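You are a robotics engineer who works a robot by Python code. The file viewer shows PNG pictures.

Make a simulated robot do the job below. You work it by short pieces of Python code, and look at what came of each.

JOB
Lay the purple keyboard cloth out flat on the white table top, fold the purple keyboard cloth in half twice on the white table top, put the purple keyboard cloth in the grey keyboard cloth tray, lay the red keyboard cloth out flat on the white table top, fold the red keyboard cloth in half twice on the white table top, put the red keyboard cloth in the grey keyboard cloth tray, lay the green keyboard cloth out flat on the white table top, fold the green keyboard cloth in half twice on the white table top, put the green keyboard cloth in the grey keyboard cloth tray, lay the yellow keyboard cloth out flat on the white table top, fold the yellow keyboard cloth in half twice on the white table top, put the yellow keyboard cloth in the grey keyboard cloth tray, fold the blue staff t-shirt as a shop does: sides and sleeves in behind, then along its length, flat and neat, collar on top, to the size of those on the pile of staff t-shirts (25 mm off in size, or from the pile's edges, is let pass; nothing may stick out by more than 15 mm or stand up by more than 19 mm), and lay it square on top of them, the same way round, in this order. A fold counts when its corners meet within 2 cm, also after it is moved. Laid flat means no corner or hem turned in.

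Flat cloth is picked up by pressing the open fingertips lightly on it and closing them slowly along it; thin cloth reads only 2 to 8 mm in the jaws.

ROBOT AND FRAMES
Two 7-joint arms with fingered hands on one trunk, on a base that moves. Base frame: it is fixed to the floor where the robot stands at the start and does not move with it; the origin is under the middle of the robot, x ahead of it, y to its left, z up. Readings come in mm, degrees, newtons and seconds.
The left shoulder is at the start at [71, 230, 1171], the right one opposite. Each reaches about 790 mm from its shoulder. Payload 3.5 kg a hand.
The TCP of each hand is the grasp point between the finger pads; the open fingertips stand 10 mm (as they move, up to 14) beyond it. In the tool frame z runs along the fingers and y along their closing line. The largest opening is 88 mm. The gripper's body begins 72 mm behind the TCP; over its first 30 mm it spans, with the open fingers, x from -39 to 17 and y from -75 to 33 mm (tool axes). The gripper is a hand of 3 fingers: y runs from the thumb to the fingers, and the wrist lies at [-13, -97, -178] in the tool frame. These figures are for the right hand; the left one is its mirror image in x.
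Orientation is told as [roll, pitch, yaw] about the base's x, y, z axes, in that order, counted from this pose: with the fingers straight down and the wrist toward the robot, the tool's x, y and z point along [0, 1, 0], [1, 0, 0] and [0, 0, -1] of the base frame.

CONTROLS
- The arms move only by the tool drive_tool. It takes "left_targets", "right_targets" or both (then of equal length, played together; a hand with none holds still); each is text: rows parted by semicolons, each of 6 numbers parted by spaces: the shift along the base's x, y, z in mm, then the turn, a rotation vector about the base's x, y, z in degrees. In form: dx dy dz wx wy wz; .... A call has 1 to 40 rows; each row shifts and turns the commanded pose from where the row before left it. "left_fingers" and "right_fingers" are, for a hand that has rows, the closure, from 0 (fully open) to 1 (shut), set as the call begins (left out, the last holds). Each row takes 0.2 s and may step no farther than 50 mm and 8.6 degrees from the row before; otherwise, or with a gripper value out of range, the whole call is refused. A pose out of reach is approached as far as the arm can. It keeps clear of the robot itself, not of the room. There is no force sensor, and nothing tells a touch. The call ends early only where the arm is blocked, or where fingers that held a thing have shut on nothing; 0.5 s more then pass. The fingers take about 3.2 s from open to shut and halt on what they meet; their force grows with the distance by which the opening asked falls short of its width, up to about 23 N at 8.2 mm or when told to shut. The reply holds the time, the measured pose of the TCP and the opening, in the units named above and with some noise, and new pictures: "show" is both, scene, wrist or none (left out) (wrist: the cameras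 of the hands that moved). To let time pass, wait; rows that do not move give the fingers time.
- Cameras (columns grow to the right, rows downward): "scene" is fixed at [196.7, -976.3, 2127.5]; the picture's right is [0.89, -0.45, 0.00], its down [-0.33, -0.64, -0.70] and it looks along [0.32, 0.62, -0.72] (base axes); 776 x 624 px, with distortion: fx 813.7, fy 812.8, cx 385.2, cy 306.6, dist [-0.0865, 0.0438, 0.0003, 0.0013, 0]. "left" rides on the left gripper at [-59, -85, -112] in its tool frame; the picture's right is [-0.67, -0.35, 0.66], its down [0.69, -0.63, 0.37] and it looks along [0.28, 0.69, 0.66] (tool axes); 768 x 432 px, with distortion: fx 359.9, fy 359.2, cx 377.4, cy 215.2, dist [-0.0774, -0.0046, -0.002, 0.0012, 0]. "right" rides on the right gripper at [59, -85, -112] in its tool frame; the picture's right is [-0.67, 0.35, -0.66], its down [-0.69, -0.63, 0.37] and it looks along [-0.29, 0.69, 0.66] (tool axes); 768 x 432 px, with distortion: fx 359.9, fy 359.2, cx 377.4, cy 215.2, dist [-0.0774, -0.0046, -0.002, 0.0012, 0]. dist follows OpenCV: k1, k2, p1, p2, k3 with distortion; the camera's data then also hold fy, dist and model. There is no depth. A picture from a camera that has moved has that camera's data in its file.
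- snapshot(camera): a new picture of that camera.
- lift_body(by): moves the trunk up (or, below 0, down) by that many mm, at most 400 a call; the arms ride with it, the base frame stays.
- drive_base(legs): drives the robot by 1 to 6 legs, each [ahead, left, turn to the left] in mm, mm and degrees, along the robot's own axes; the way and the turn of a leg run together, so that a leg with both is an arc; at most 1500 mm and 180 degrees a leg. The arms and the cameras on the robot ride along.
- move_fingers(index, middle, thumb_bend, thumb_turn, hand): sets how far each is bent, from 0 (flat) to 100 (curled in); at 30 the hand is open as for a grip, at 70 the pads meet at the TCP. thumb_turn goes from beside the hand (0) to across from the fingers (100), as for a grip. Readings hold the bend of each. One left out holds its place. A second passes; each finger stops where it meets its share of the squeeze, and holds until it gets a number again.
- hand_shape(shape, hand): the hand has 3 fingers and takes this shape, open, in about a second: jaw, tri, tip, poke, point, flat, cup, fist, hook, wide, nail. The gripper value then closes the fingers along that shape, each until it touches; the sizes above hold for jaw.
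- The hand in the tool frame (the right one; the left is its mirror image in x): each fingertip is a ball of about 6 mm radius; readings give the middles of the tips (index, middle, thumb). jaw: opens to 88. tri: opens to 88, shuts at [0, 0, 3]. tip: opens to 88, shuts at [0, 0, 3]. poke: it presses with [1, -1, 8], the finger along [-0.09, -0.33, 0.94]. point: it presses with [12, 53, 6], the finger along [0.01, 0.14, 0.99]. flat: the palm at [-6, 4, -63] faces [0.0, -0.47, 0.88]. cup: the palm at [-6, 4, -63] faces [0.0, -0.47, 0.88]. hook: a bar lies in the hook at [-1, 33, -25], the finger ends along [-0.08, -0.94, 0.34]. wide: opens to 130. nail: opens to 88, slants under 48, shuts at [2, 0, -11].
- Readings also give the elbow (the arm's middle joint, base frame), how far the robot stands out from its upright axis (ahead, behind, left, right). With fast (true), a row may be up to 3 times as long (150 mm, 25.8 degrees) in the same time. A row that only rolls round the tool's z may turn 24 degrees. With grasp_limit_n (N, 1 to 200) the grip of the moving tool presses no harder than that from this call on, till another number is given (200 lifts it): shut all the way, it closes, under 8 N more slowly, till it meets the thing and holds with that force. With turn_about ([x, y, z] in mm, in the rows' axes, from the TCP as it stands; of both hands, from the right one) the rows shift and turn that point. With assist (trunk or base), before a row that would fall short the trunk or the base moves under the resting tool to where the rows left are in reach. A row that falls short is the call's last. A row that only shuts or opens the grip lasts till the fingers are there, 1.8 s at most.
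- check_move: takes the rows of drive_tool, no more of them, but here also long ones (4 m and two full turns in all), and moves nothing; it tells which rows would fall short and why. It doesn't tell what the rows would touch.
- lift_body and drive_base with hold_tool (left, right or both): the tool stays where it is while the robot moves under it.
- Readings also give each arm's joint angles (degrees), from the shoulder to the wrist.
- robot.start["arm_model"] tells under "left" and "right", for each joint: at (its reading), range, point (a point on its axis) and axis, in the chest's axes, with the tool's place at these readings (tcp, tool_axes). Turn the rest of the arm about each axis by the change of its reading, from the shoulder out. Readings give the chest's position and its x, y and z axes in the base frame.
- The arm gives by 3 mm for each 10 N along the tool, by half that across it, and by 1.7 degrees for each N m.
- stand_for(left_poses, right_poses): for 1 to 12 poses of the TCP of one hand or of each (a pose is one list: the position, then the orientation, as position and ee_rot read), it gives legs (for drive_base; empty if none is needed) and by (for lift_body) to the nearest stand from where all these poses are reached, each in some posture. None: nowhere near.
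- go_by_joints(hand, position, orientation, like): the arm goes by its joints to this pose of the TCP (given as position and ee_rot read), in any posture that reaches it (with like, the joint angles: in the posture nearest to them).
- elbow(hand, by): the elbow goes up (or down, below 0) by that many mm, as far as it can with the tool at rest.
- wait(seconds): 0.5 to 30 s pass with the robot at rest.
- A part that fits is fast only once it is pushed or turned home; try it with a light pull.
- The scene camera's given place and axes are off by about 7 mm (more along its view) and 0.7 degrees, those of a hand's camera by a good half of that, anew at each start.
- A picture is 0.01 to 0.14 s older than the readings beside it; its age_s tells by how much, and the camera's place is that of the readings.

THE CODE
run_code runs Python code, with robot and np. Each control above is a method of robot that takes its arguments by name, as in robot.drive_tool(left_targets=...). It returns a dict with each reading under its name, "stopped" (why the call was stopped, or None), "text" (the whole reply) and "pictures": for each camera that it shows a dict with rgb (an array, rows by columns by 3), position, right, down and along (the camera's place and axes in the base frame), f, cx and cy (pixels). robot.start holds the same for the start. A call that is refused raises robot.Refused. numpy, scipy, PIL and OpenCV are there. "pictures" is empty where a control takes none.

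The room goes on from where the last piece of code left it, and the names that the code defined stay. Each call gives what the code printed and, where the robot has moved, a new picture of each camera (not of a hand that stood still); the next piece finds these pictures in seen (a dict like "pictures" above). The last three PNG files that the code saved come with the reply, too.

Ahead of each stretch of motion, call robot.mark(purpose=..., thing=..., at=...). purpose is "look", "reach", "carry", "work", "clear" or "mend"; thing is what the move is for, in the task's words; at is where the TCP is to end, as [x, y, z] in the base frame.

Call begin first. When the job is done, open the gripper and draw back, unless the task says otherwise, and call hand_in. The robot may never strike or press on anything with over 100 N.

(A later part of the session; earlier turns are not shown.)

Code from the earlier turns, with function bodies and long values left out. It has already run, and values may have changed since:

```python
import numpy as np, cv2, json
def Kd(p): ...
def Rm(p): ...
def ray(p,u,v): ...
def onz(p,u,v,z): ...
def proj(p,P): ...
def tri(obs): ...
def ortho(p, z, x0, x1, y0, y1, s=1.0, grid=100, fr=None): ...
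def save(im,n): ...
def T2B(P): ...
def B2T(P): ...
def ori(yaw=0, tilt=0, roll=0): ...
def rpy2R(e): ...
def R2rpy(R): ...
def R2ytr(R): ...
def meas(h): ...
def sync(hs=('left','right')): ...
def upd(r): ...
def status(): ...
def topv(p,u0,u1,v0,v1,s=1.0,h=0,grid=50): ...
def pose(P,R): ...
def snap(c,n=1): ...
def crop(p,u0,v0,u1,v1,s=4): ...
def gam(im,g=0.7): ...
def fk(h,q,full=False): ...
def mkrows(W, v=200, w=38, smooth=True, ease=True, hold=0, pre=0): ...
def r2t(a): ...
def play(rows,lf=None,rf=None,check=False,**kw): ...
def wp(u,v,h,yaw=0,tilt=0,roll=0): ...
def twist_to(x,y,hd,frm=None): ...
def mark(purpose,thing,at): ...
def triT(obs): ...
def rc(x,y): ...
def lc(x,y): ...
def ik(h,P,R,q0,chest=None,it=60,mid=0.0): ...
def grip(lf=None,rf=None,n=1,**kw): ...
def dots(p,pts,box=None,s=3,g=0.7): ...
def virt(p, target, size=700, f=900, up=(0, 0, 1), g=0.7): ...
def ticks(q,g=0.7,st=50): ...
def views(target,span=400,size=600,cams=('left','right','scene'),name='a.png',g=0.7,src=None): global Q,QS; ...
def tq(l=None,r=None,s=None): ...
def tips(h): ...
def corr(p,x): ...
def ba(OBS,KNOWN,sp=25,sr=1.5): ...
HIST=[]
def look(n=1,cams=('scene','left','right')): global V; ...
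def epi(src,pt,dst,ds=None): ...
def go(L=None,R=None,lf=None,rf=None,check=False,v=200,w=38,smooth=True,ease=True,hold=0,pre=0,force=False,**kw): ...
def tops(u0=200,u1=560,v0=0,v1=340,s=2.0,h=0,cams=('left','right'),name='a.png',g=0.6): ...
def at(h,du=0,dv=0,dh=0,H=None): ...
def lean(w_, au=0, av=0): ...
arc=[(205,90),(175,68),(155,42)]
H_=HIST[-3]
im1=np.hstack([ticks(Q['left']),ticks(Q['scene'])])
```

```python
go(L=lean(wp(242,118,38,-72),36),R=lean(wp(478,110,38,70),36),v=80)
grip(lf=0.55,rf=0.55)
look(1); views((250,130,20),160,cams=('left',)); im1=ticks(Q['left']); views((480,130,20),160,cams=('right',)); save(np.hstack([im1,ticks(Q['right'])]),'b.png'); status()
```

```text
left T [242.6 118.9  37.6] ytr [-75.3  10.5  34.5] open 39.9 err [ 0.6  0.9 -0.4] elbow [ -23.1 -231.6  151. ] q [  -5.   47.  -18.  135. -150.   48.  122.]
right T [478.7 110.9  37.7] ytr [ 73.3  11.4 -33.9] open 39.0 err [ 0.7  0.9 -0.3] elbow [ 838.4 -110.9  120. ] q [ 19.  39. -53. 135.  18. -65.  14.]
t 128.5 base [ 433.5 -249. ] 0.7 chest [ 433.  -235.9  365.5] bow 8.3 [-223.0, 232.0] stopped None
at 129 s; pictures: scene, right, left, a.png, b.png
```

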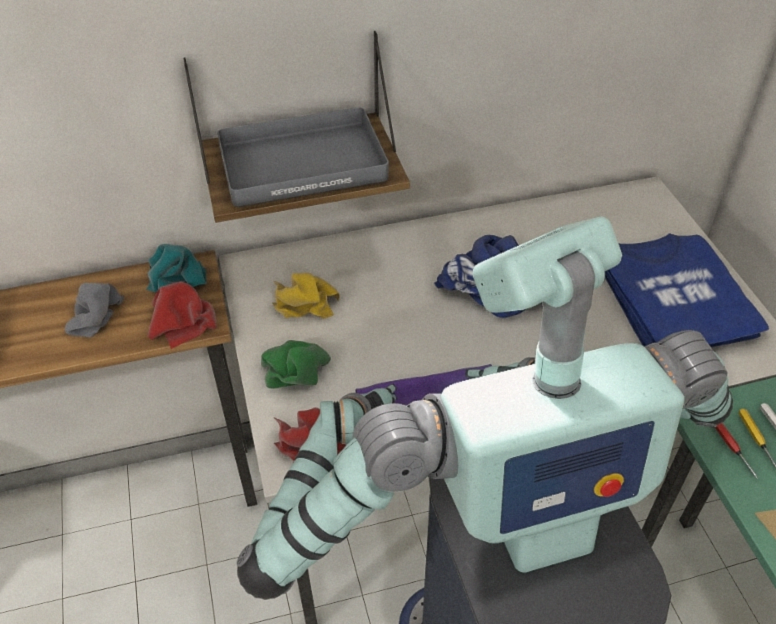

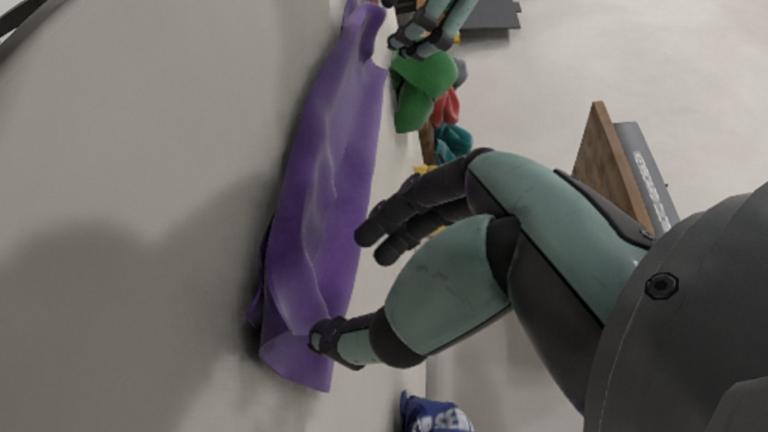

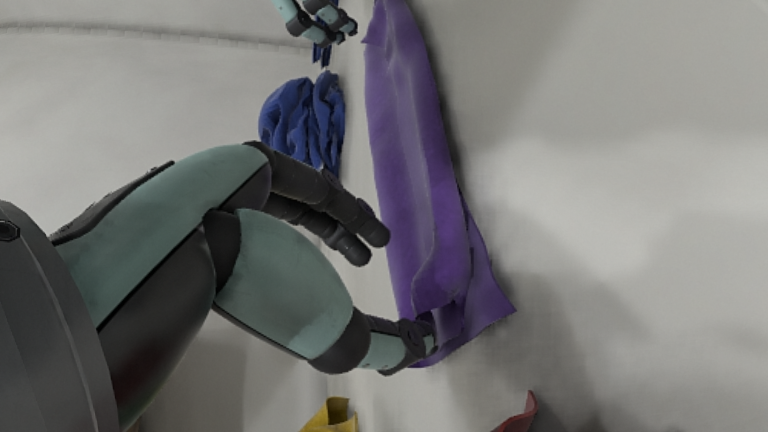

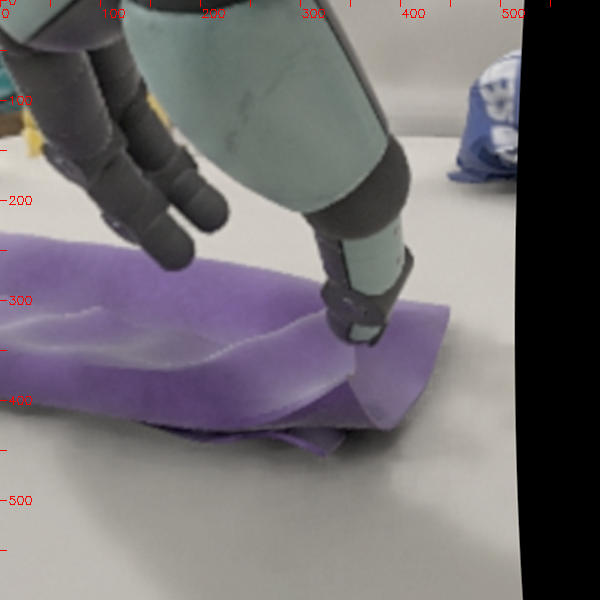

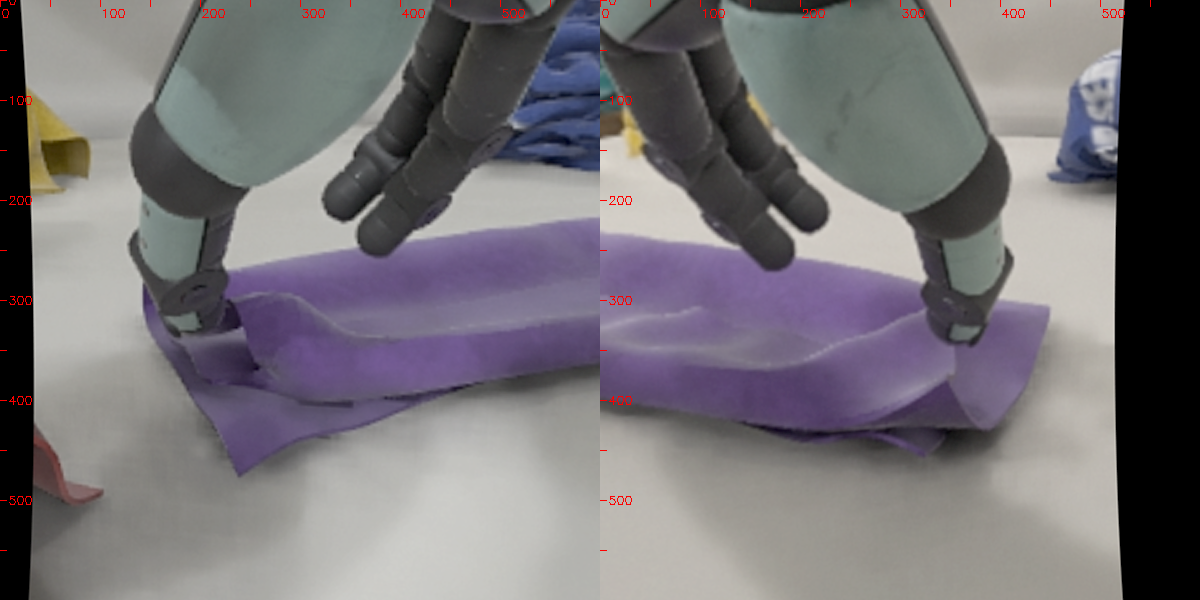

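```python
mark('mend','purple keyboard cloth, first fold',(500,150,140))
go(L=[lean(wp(238,130,70,-72),25),wp(235,150,140,-68)],R=[lean(wp(483,122,70,70),25),wp(500,150,140,60)],v=150); status()
look(2); tops(170,550,40,260,s=2.2,h=5)
```

```text
left T [235.1 150.8 140. ] ytr [-68.  -0.   0.] open 39.9 err [ 0.1  0.8 -0. ] elbow [-45.5 -70.8 220. ] q [  30.   58.  -15.  125. -127.   92.  135.]
right T [499.9 151.2 139.6] ytr [59.6 -0.3  0.4] open 39.2 err [-0.1  1.2 -0.4] elbow [841.6  20.5 215. ] q [ 48.  46. -38. 129.  87. -93.  43.]
t 130.3 base [ 433.5 -249. ] 0.7 chest [ 432.8 -234.6  365.4] bow 8.3 [-223.0, 232.0] stopped None
at 130 s; pictures: scene, right, left, a.png
```

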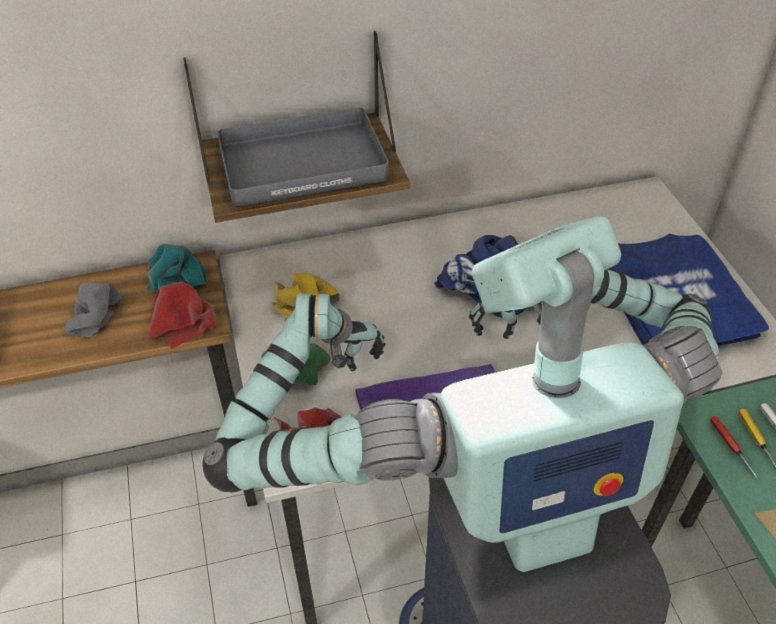

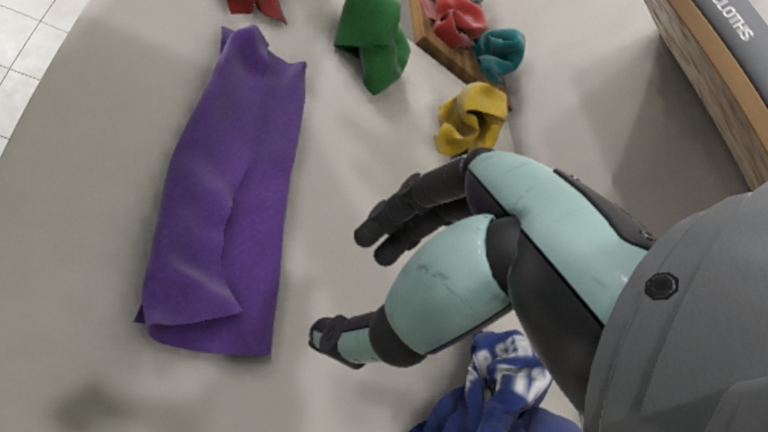

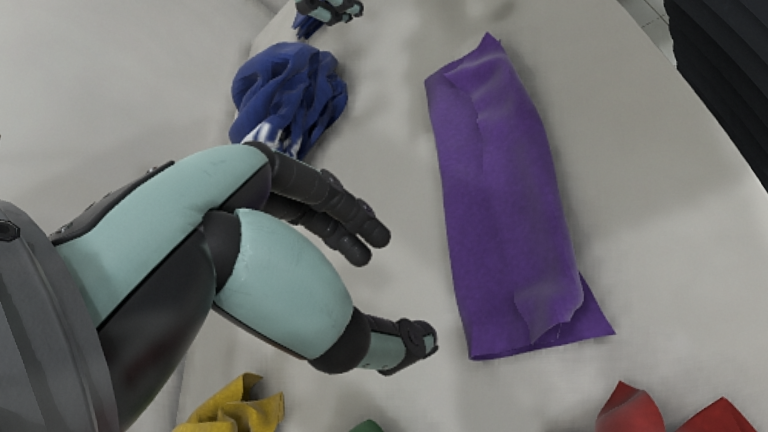

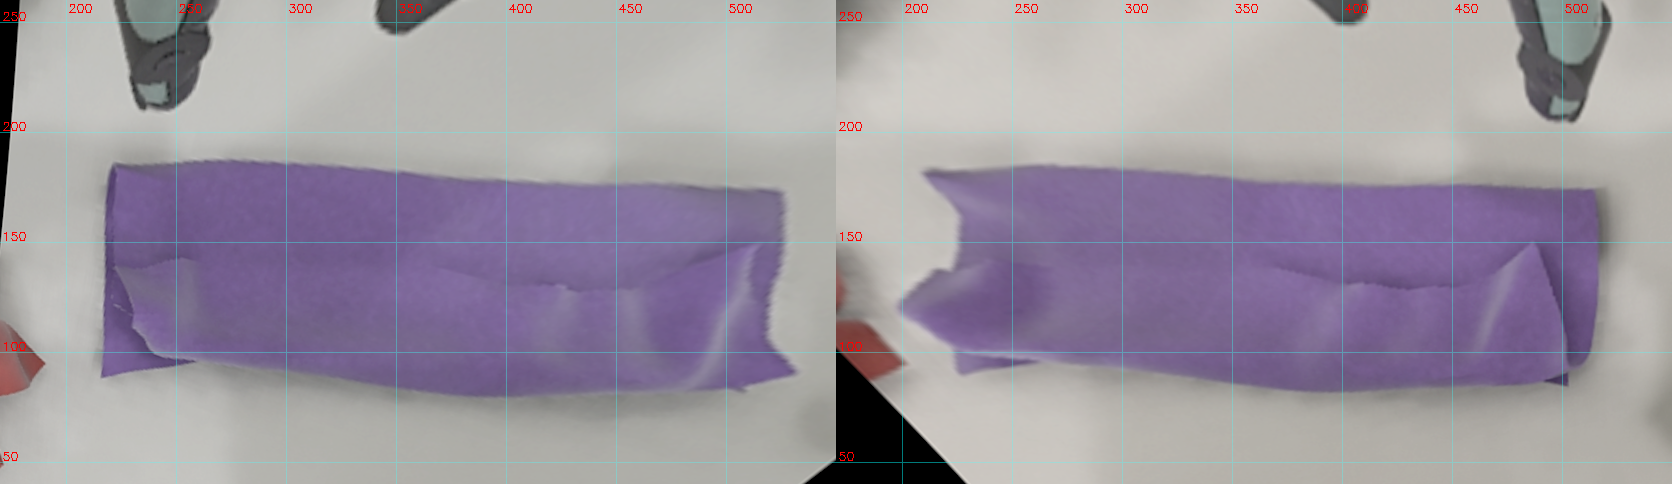

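```python
upd(robot.lift_body(by=100,hold_tool='both')); sync(); status()
w_=wp(240,155,140,-20)
q,e=ik('left',*w_,[60,55,-40,120,90,-100,90]); print(q,e)
p_=pose((240,155,140),w_[1])
r=upd(robot.go_by_joints(hand='left',position=p_[:3],orientation=p_[3:],like=[float(x) for x in q])); sync(); status()
```

```text
left T [235.3 151.1 138.2] ytr [-68.  -0.   0.] open 39.9 err [0. 0. 0.] elbow [ -20.8 -110.6  284. ] q [  22.   50.  -26.  111. -131.   80.  126.]
right T [500.3 151.6 139. ] ytr [59.7 -0.3  0.4] open 39.2 err [0. 0. 0.] elbow [822.9 -46.7 265. ] q [ 32.  38. -42. 114.  73. -80.  23.]
t 132.5 base [ 433.5 -249. ] 0.7 chest [ 433.3 -263.5  466.9] bow 2.9 [-323.0, 132.0] stopped None
[ 26.9  56.7 -43.2 124.5  54.4 -77.4  65.4] 0.04249184017383848
left T [239.8 155.1 139.5] ytr [-19.8   0.1   0.1] open 39.9 err [0. 0. 0.] elbow [ -38.2 -100.9  315. ] q [ 27.  57. -43. 125.  54. -78.  66.]
right T [500.3 151.4 139.4] ytr [59.7 -0.3  0.3] open 39.2 err [0. 0. 0.] elbow [823.1 -47.7 266. ] q [ 32.  38. -42. 114.  73. -80.  23.]
t 135.8 base [ 433.5 -249. ] 0.7 chest [ 433.4 -264.1  468. ] bow 2.8 [-323.0, 132.0] stopped None
at 136 s; pictures: scene, left
```

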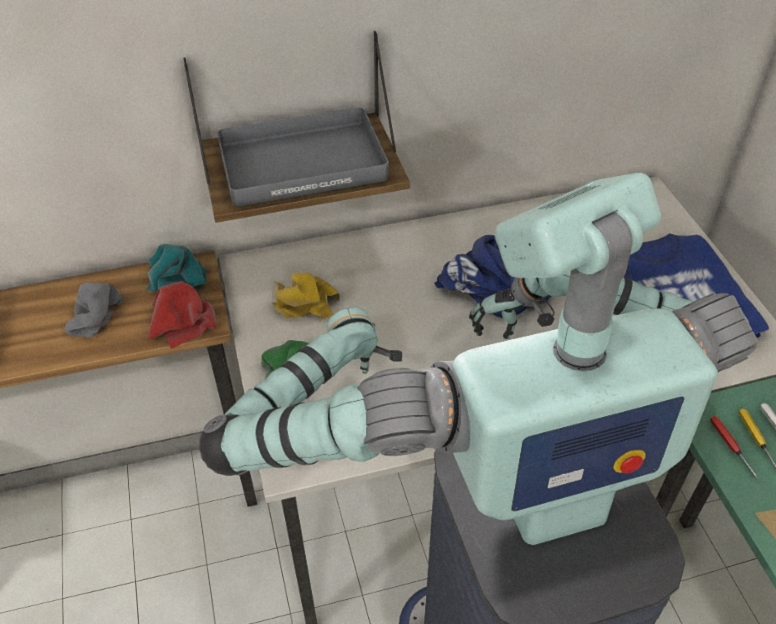

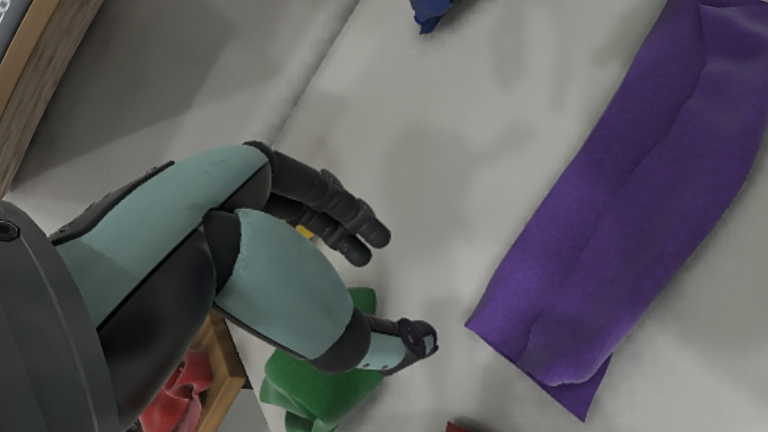

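```python
mark('mend','turned-back hem of the purple keyboard cloth',(478,35,15))
go(L=[wp(243,158,60,-10),wp(243,156,16,-5)],R=[wp(480,160,60,15),wp(478,160,16,5)],lf=0.9,rf=0.9,v=130)
go(L=[wp(243,100,16,-5),wp(243,40,16,-5)],R=[wp(478,100,16,5),wp(478,35,16,5)],v=110)
go(L=wp(240,45,90,-10),R=wp(485,40,90,10),lf=0.5,rf=0.5,v=150); status()
look(1); tops(170,550,-20,220,s=2.2,h=3)
```

```text
left T [240.3  45.5  90.1] ytr [-10.2  -0.1  -0.1] open 42.6 err [0.3 0.5 0.1] elbow [ -34.2 -198.2  270. ] q [  5.  53. -45. 137.  31. -86.  80.]
right T [484.5  39.1  89.9] ytr [10.2  0.3  0.1] open 42.6 err [-0.5 -0.9 -0.1] elbow [ 734.4 -214.4  171. ] q [   1.   16.  -49.  129.   18. -106.   73.]
t 141.9 base [ 433.5 -249. ] 0.7 chest [ 433.  -265.7  468.3] bow 2.7 [-323.0, 132.0] stopped None
at 142 s; pictures: scene, right, left, a.png
```

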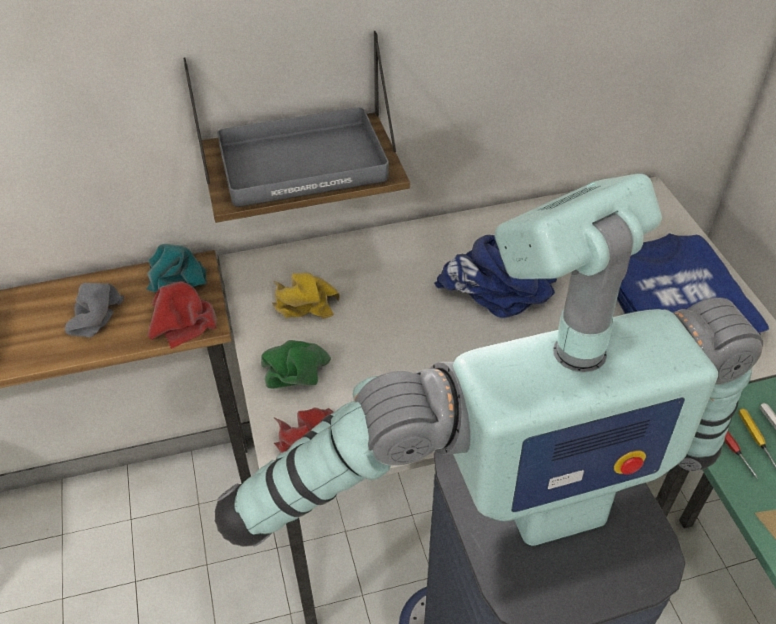

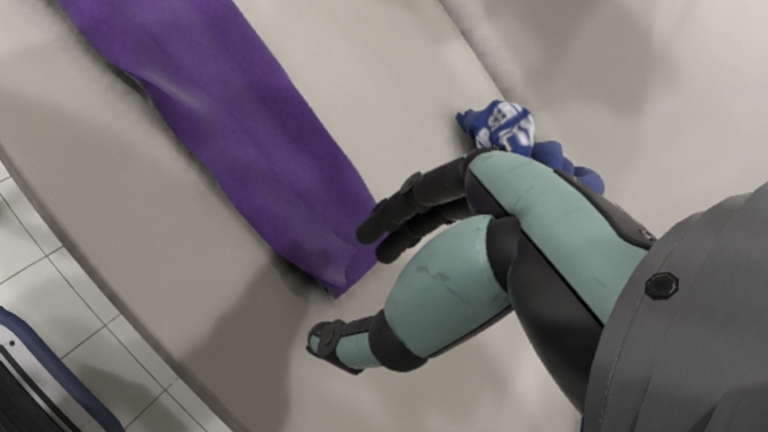

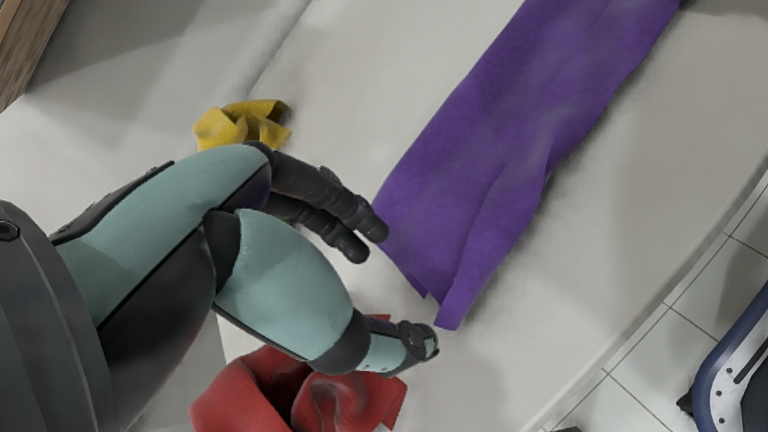

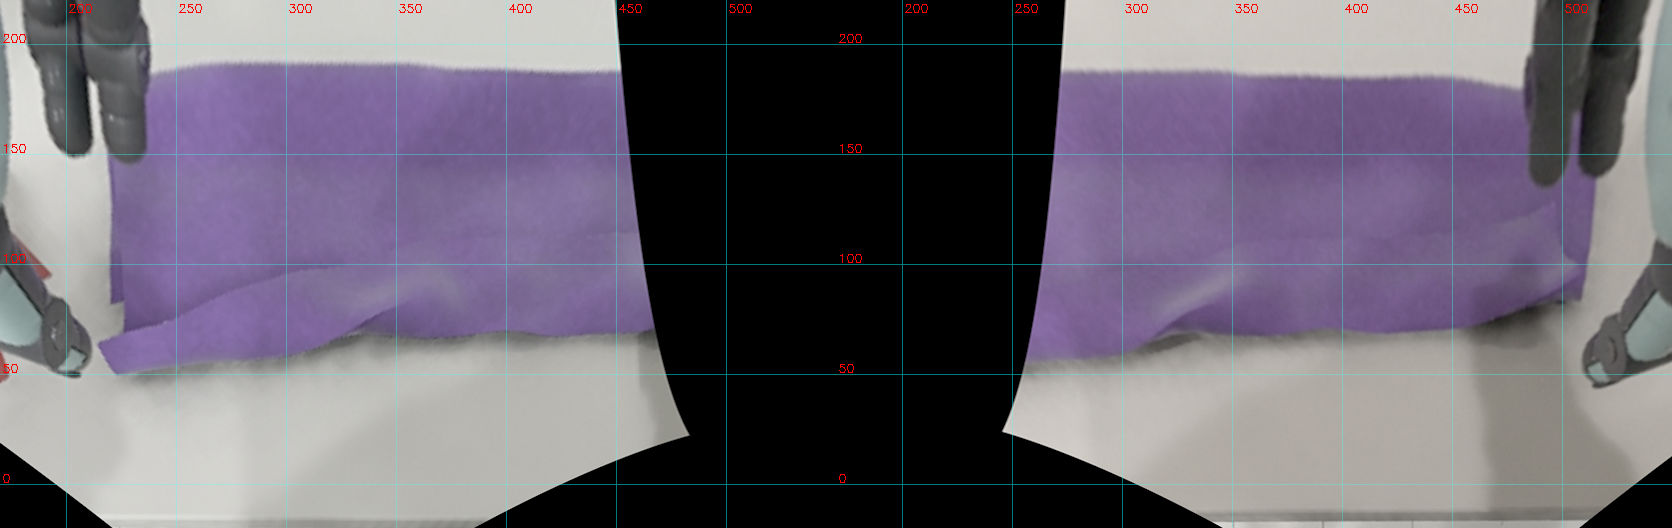

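```python
Lp=[wp(275,110,70,-65),wp(285,128,40,-90),wp(285,125,12,-90)]; Rp=[wp(460,115,70,65),wp(448,140,40,90),wp(448,138,12,90)]
go(L=Lp,R=Rp,lf=0.05,rf=0.05,v=150); print(tips('left'),tips('right'))
go(L=[wp(285,70,11.5,-90),wp(285,12,11,-90)],R=[wp(448,75,11.5,90),wp(448,15,11,90)],v=90); print(tips('left'),tips('right'))
go(L=wp(255,35,90,-50),R=wp(478,35,90,50),lf=0.5,rf=0.5,v=150); status()
look(1); tops(170,550,-20,220,s=2.2,h=3)
```

```text
[[332.5 119.3   8.9]
 [333.6 133.8   8.1]
 [237.8 124.3  10.1]] [[399.3 133.1   8.3]
 [399.7 147.1   8.8]
 [496.4 137.2  10.2]]
[[332.8   6.3   8.8]
 [333.1  19.2   8.9]
 [238.1  11.2  10. ]] [[399.6  10.4   7.7]
 [400.   24.4   8.2]
 [496.7  14.5   9.6]]
left T [254.8  34.5  90.7] ytr [-50.3   0.1   0. ] open 44.5 err [-0.2 -0.5  0.7] elbow [ -69.6 -160.6  331. ] q [ 15.  66. -51. 134.  49. -54.  33.]
right T [478.3  34.6  90.8] ytr [49.8  0.4 -0.1] open 43.2 err [ 0.3 -0.4  0.8] elbow [ 810.1 -151.5  205. ] q [ 12.  32. -49. 130.  44. -85.  40.]
t 150.3 base [ 433.5 -249. ] 0.7 chest [ 433.  -264.8  467.2] bow 2.8 [-323.0, 132.0] stopped None
at 150 s; pictures: scene, right, left, a.png
```

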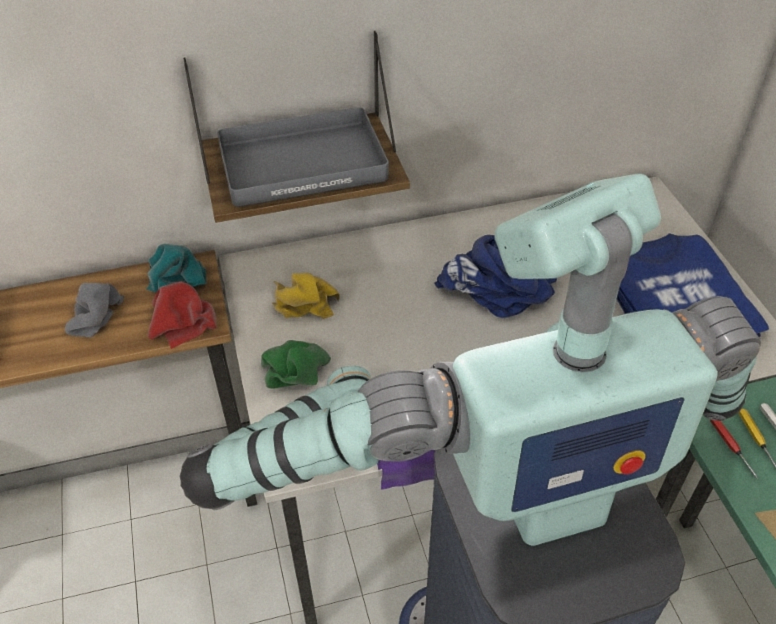

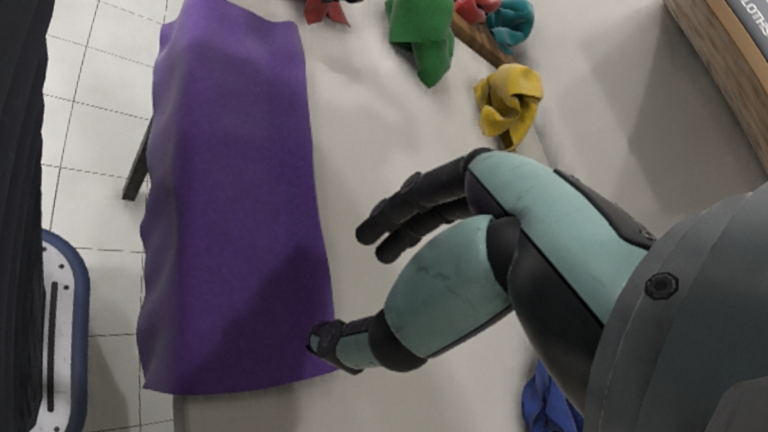

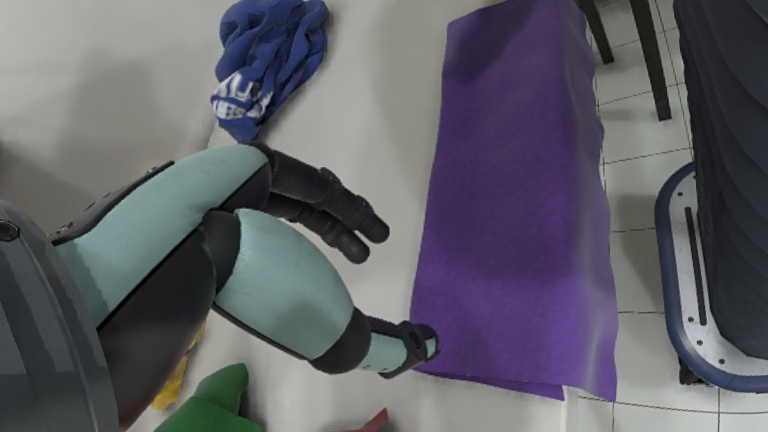

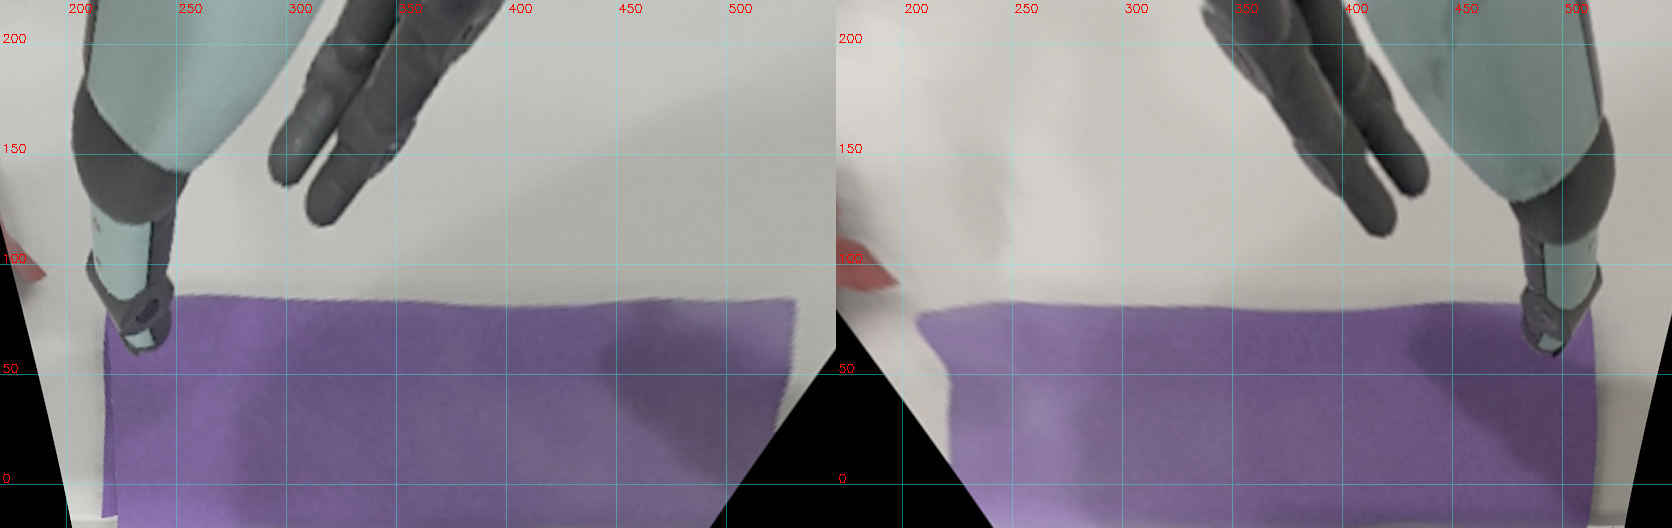

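```python
mark('mend','purple keyboard cloth',(478,195,11))
go(L=[wp(257,40,40,-55,1),wp(258,42,10.5,-55,1)],R=[wp(478,40,40,55,1),wp(478,42,10.5,55,1)],v=120); print(tips('left')[:,2],tips('right')[:,2])
go(L=at('left',10,160),R=at('right',10,160),v=130)
Lp=[wp(266,195,45,-45),wp(255,120,100,-10)]; Rp=[wp(490,195,45,45),wp(500,120,100,10)]
go(L=Lp,R=Rp,v=150); status()
look(1); tops(190,570,40,280,s=2.2,h=2)
```

```text
[9.7 8.9 8.8] [9.5 8.6 9. ]
left T [255.4 119.3 100. ] ytr [-10.   -0.2  -0.3] open 44.4 err [ 0.4 -0.7  0. ] elbow [ -23.3 -118.3  283. ] q [ 22.  52. -49. 127.  41. -86.  83.]
right T [500.  119.5 100.7] ytr [9.9 0.2 0. ] open 43.3 err [ 0.  -0.5  0.7] elbow [ 750.5 -135.4  187. ] q [  14.   20.  -42.  121.   31. -105.   75.]
t 156.2 base [ 433.5 -249. ] 0.7 chest [ 432.9 -264.6  467.4] bow 2.8 [-323.0, 132.0] stopped None
at 156 s; pictures: scene, right, left, a.png
```

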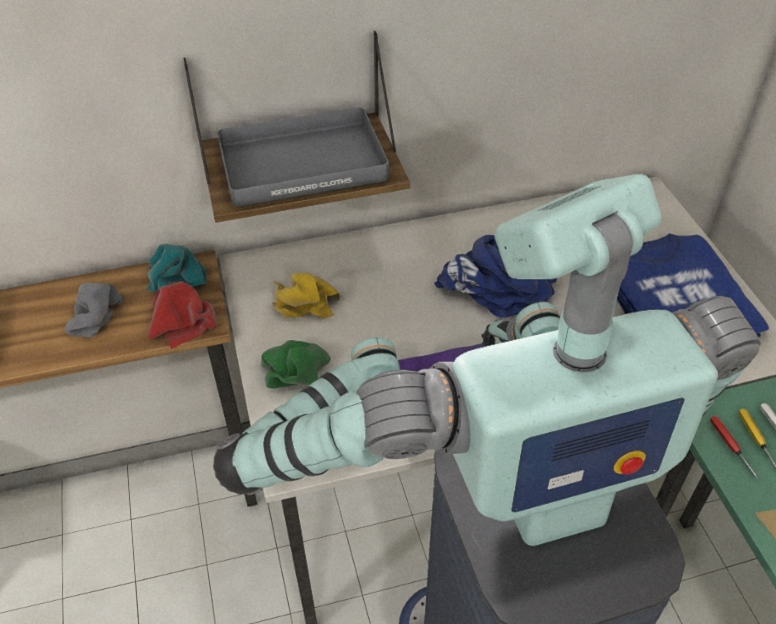

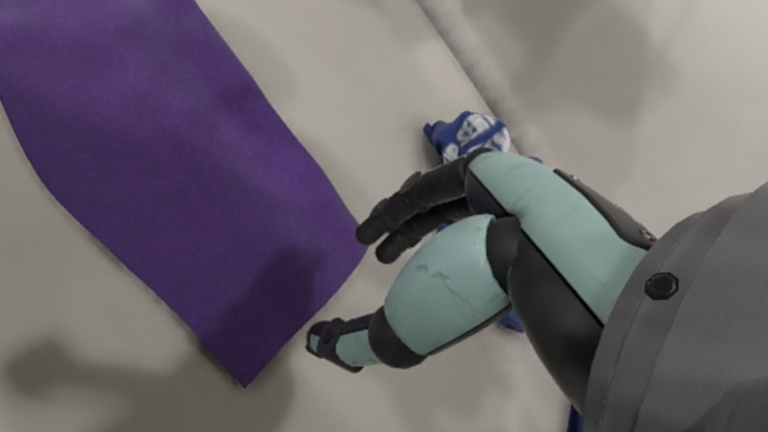

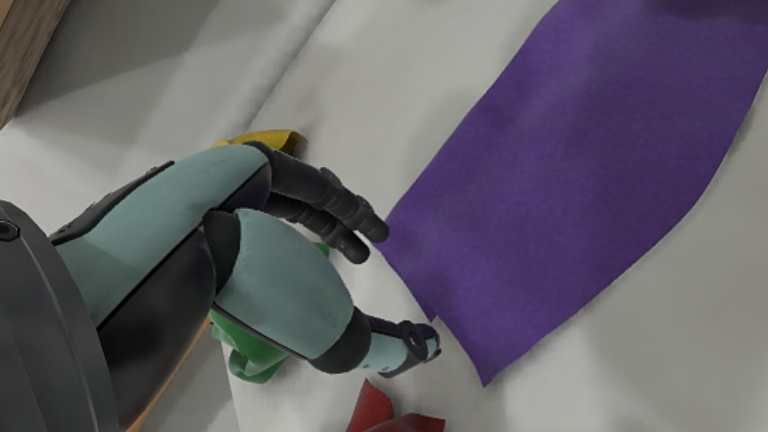

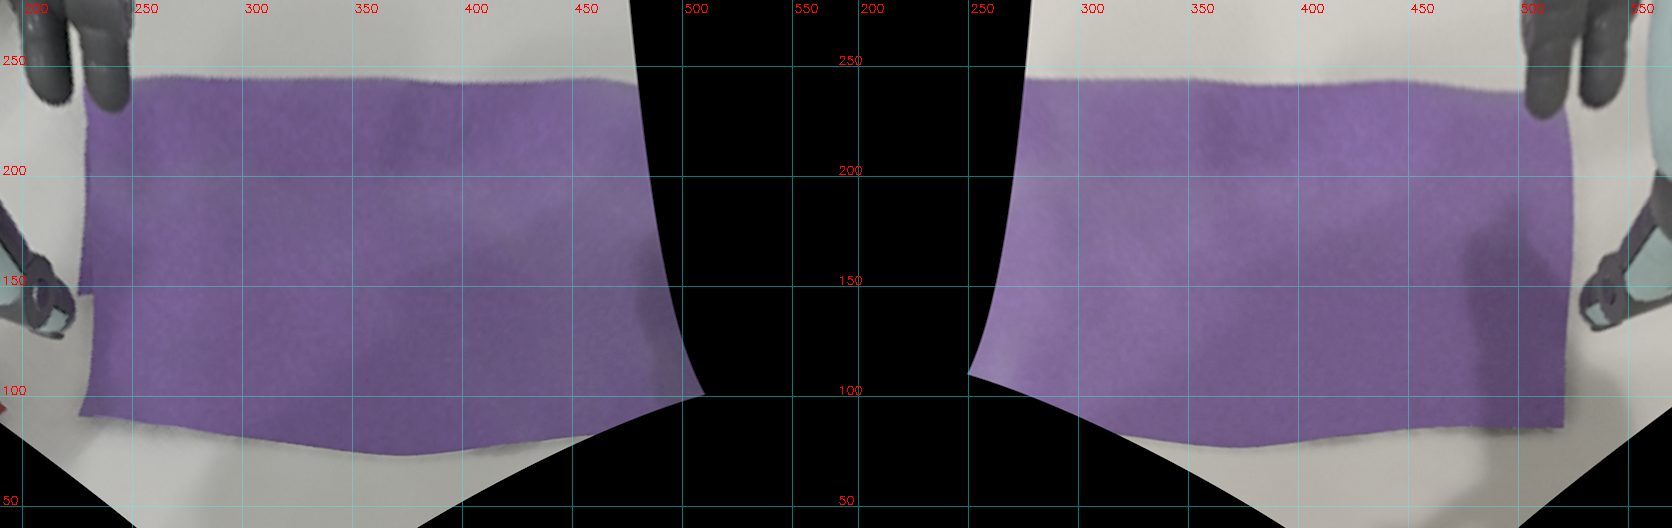

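```python
mark('work','purple keyboard cloth, first fold',(503,170,14))
go(L=[wp(245,104,45,-3,1),wp(245,103,8.5,0,1)],R=[wp(502,99,45,3,1),wp(502,98,8.5,0,1)],lf=0.65,rf=0.65,v=100); print(tips('left'),tips('right'))
look(1); tops(190,570,40,180,s=2.2,h=2,name='b.png')
grip(lf=1,rf=1); print(tips('left'),tips('right'))
go(L=[wp(246,130,45,0),wp(246,205,95,0)],R=[wp(500,125,45,0),wp(500,200,95,0)],v=120); status()
look(1); tops(190,570,40,280,s=2.2,h=2)
```

```text
[[252.3 123.6   7.4]
 [237.8 124.6   8. ]
 [245.6  81.3   6.7]] [[496.4 118.    7.4]
 [510.5 119.    8.3]
 [501.6  75.8   8.6]]
[[252.3 102.    7.6]
 [238.5 102.3   8.4]
 [246.3  94.    8.2]] [[495.8  99.1   6.9]
 [509.9  98.3   8.4]
 [501.7  87.7   7.5]]
left T [246.7 204.7  95.4] ytr [-0.4 -0.   0. ] open 0.0 err [ 0.7 -0.3  0.4] elbow [ 12.  -77.2 273. ] q [ 29.  44. -46. 111.  44. -87.  84.]
right T [500.3 199.3  95.4] ytr [ 0.3  0.3 -0.1] open 0.0 err [ 0.3 -0.7  0.4] elbow [713.7 -91.  195. ] q [  23.   13.  -36.  105.   29. -103.   77.]
t 162.0 base [ 433.5 -249. ] 0.7 chest [ 433.1 -263.7  467.3] bow 2.9 [-323.0, 132.0] stopped None
at 162 s; pictures: scene, right, left, b.png, a.png
```

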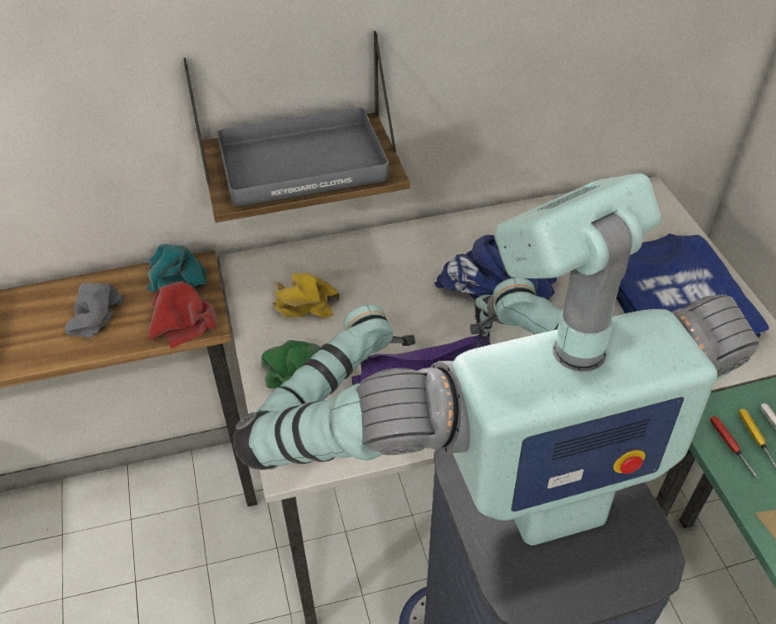

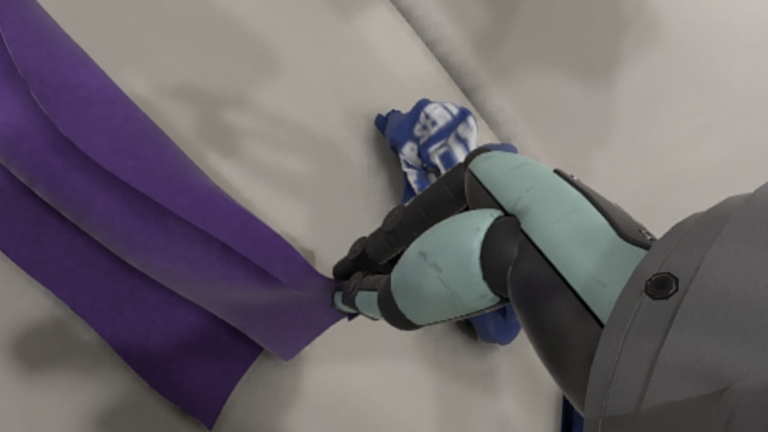

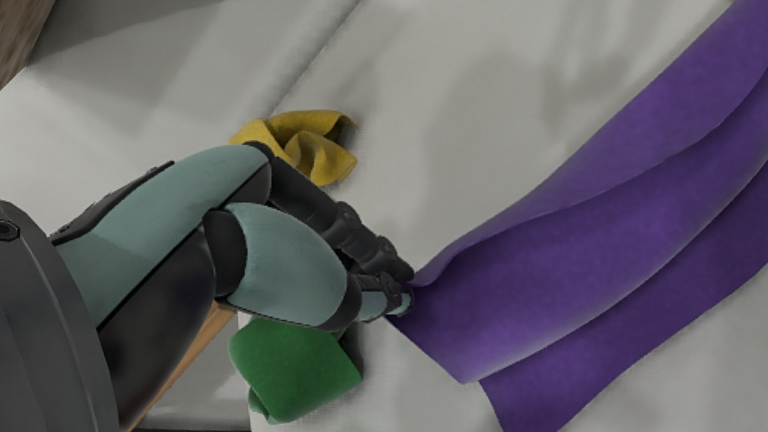

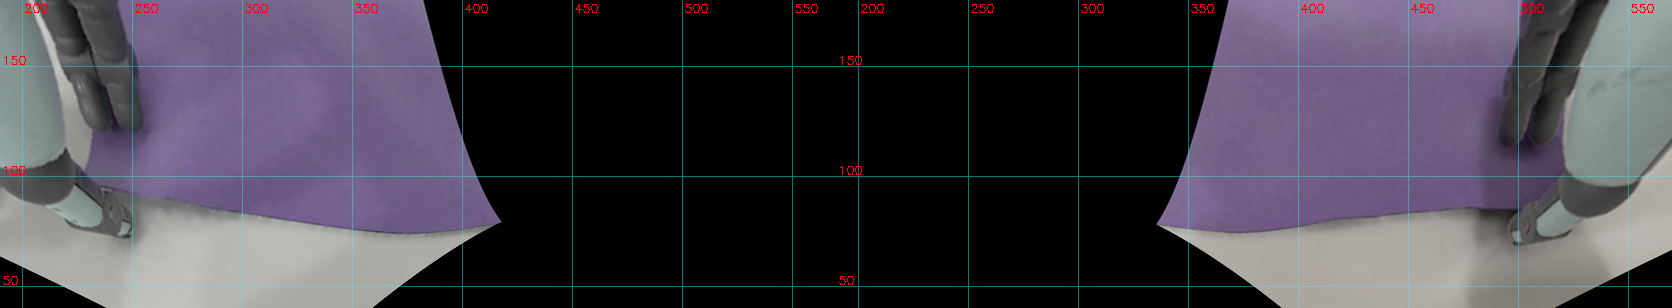

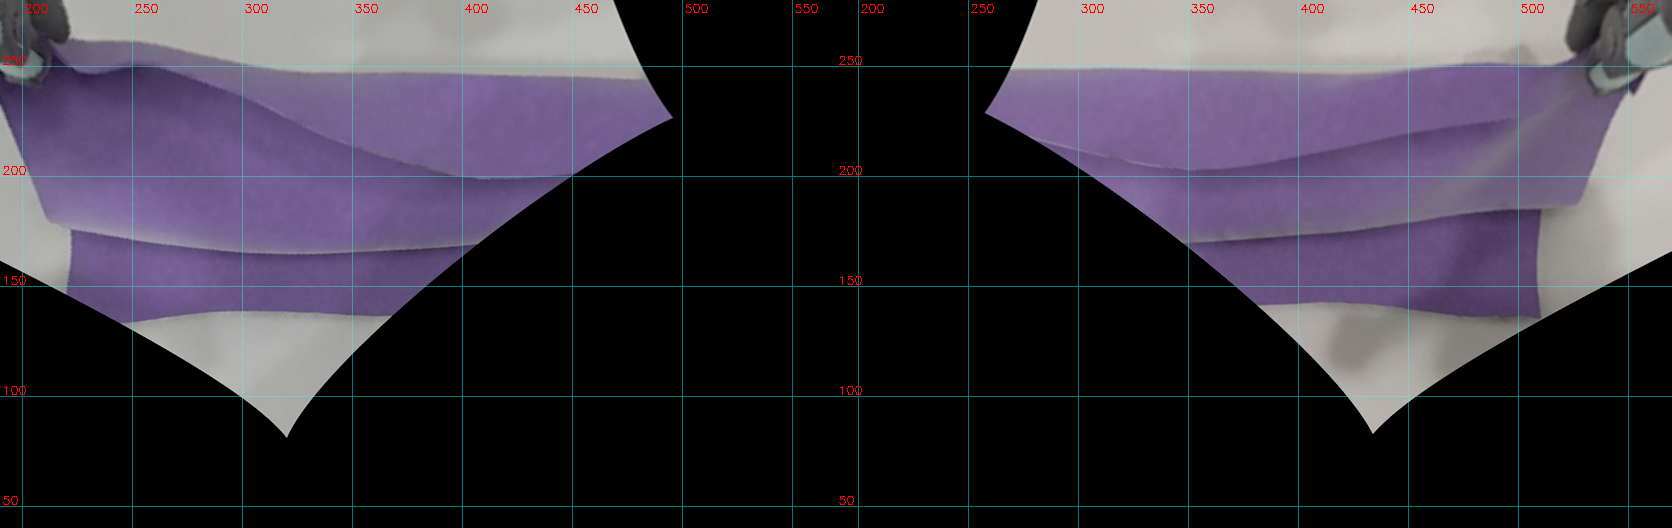

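```python
arc=[(240,118),(268,116)]
go(L=[wp(243,v_,h_,0) for v_,h_ in arc],R=[wp(496,v_+2,h_,0) for v_,h_ in arc],v=120)
look(1); tops(190,570,120,330,s=1.7,h=2,name='b.png',cams=('left','right','scene'))
arc=[(225,100,5),(185,62,10),(160,25,12),(155,14,12)]
go(L=[wp(240,v_,h_,0,t_) for v_,h_,t_ in arc],R=[wp(493,v_+4,h_,0,t_) for v_,h_,t_ in arc],v=110); status()
look(1); tops(190,570,80,290,s=1.7,h=2,cams=('left','right','scene'))
```

```text
left T [241.  153.9  15.5] ytr [-0.2 11.9 -0. ] open 0.0 err [ 1.  -1.1  1.5] elbow [  10.7 -154.1  237. ] q [ 14.  42. -52. 109.   6. -68.  90.]
right T [492.6 158.2  16.1] ytr [ 0.3 12.5 -0.3] open 0.0 err [-0.4 -0.8  2.1] elbow [ 744.3 -134.6  186. ] q [ 15.  19. -53. 101.  -0. -80.  89.]
t 166.0 base [ 433.5 -249. ] 0.7 chest [ 433.3 -265.5  468.1] bow 2.8 [-323.0, 132.0] stopped None
at 166 s; pictures: scene, right, left, b.png, a.png
```

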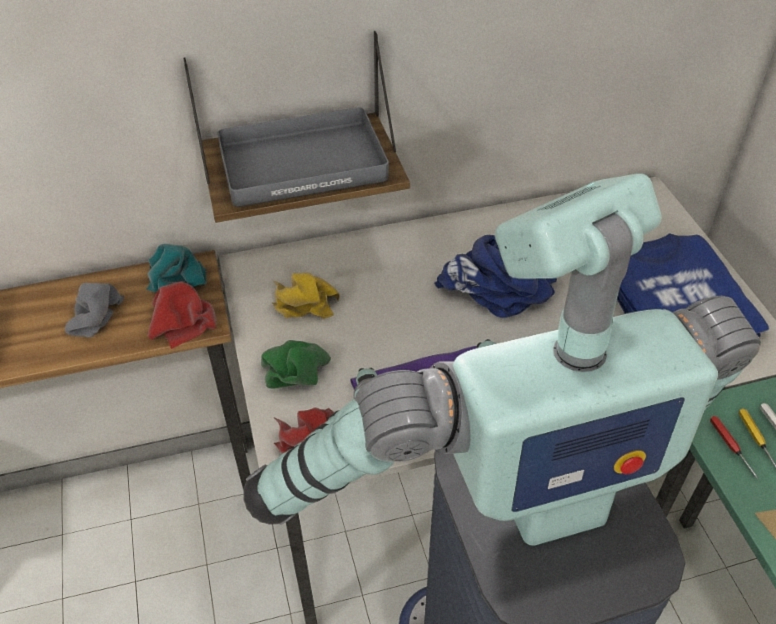

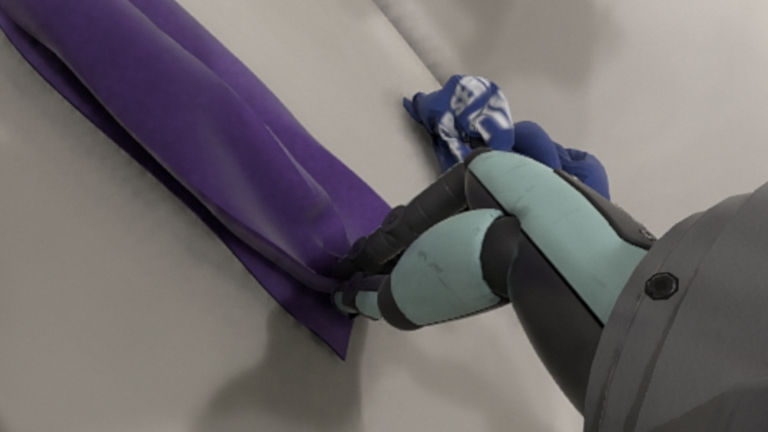

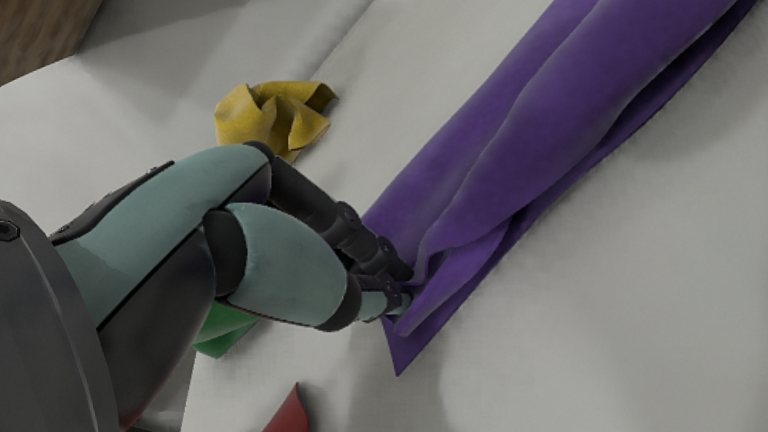

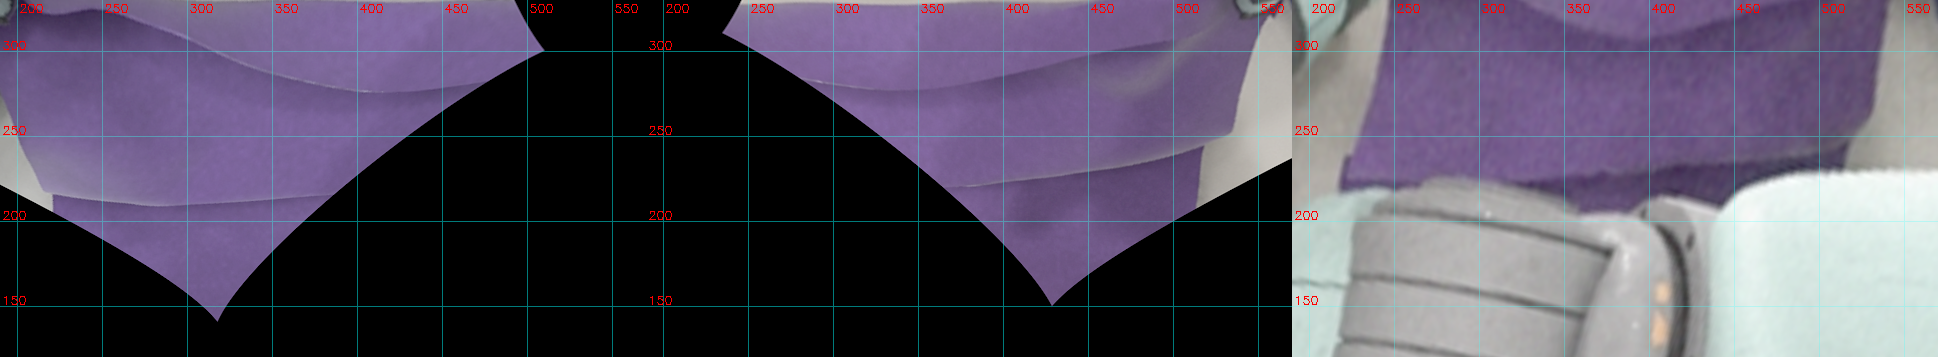

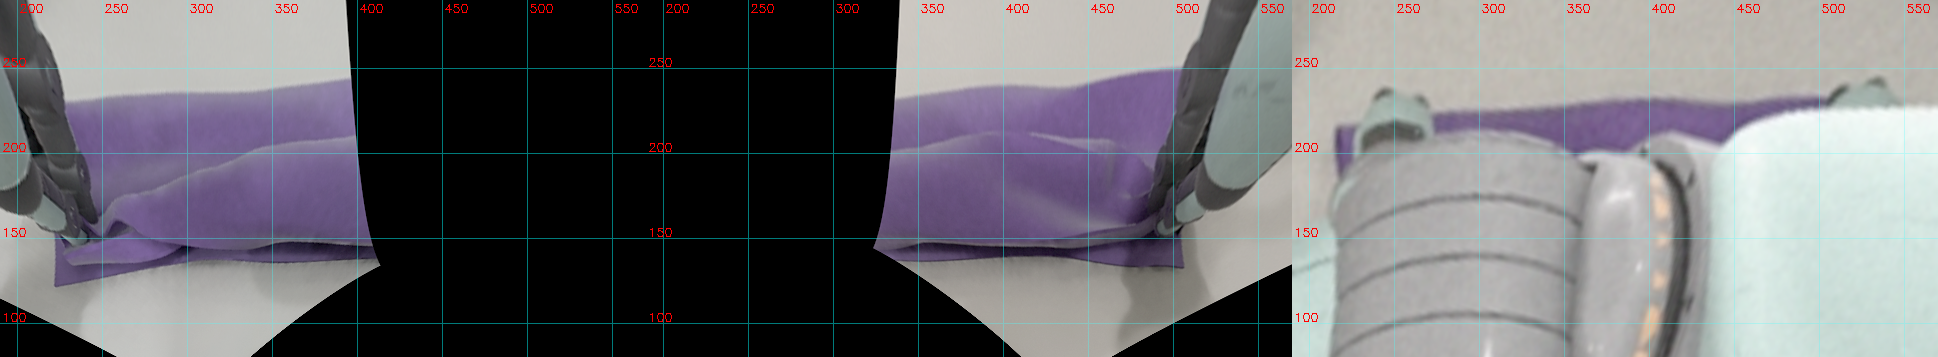

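```python
arc=[(200,85),(270,115),(335,95)]
go(L=[wp(242,v_,h_,0,10) for v_,h_ in arc],R=[wp(495,v_+2,h_,0,10) for v_,h_ in arc],v=150)
look(1); tops(190,570,120,400,s=1.6,h=2,name='b.png',cams=('left','right','scene'))
arc=[(300,108),(265,118)]
go(L=[wp(241,v_,h_,0,12) for v_,h_ in arc],R=[wp(494,v_+3,h_,0,12) for v_,h_ in arc],v=120); status()
look(1); tops(190,570,120,400,s=1.6,h=2,cams=('left','right','scene'))
```

```text
left T [241.7 264.8 118.2] ytr [-0.2 11.8 -0.1] open 0.0 err [ 0.7 -0.2  0.2] elbow [ 18.6 -64.6 276. ] q [ 32.  42. -45. 105.  31. -76.  81.]
right T [494.1 267.4 118.4] ytr [ 0.2 12.1 -0.3] open 0.0 err [ 0.1 -0.6  0.4] elbow [720.6 -50.7 218. ] q [ 31.  16. -40.  98.  19. -89.  78.]
t 169.7 base [ 433.5 -249. ] 0.7 chest [ 433.1 -263.7  467.4] bow 2.9 [-323.0, 132.0] stopped None
at 170 s; pictures: scene, right, left, b.png, a.png
```

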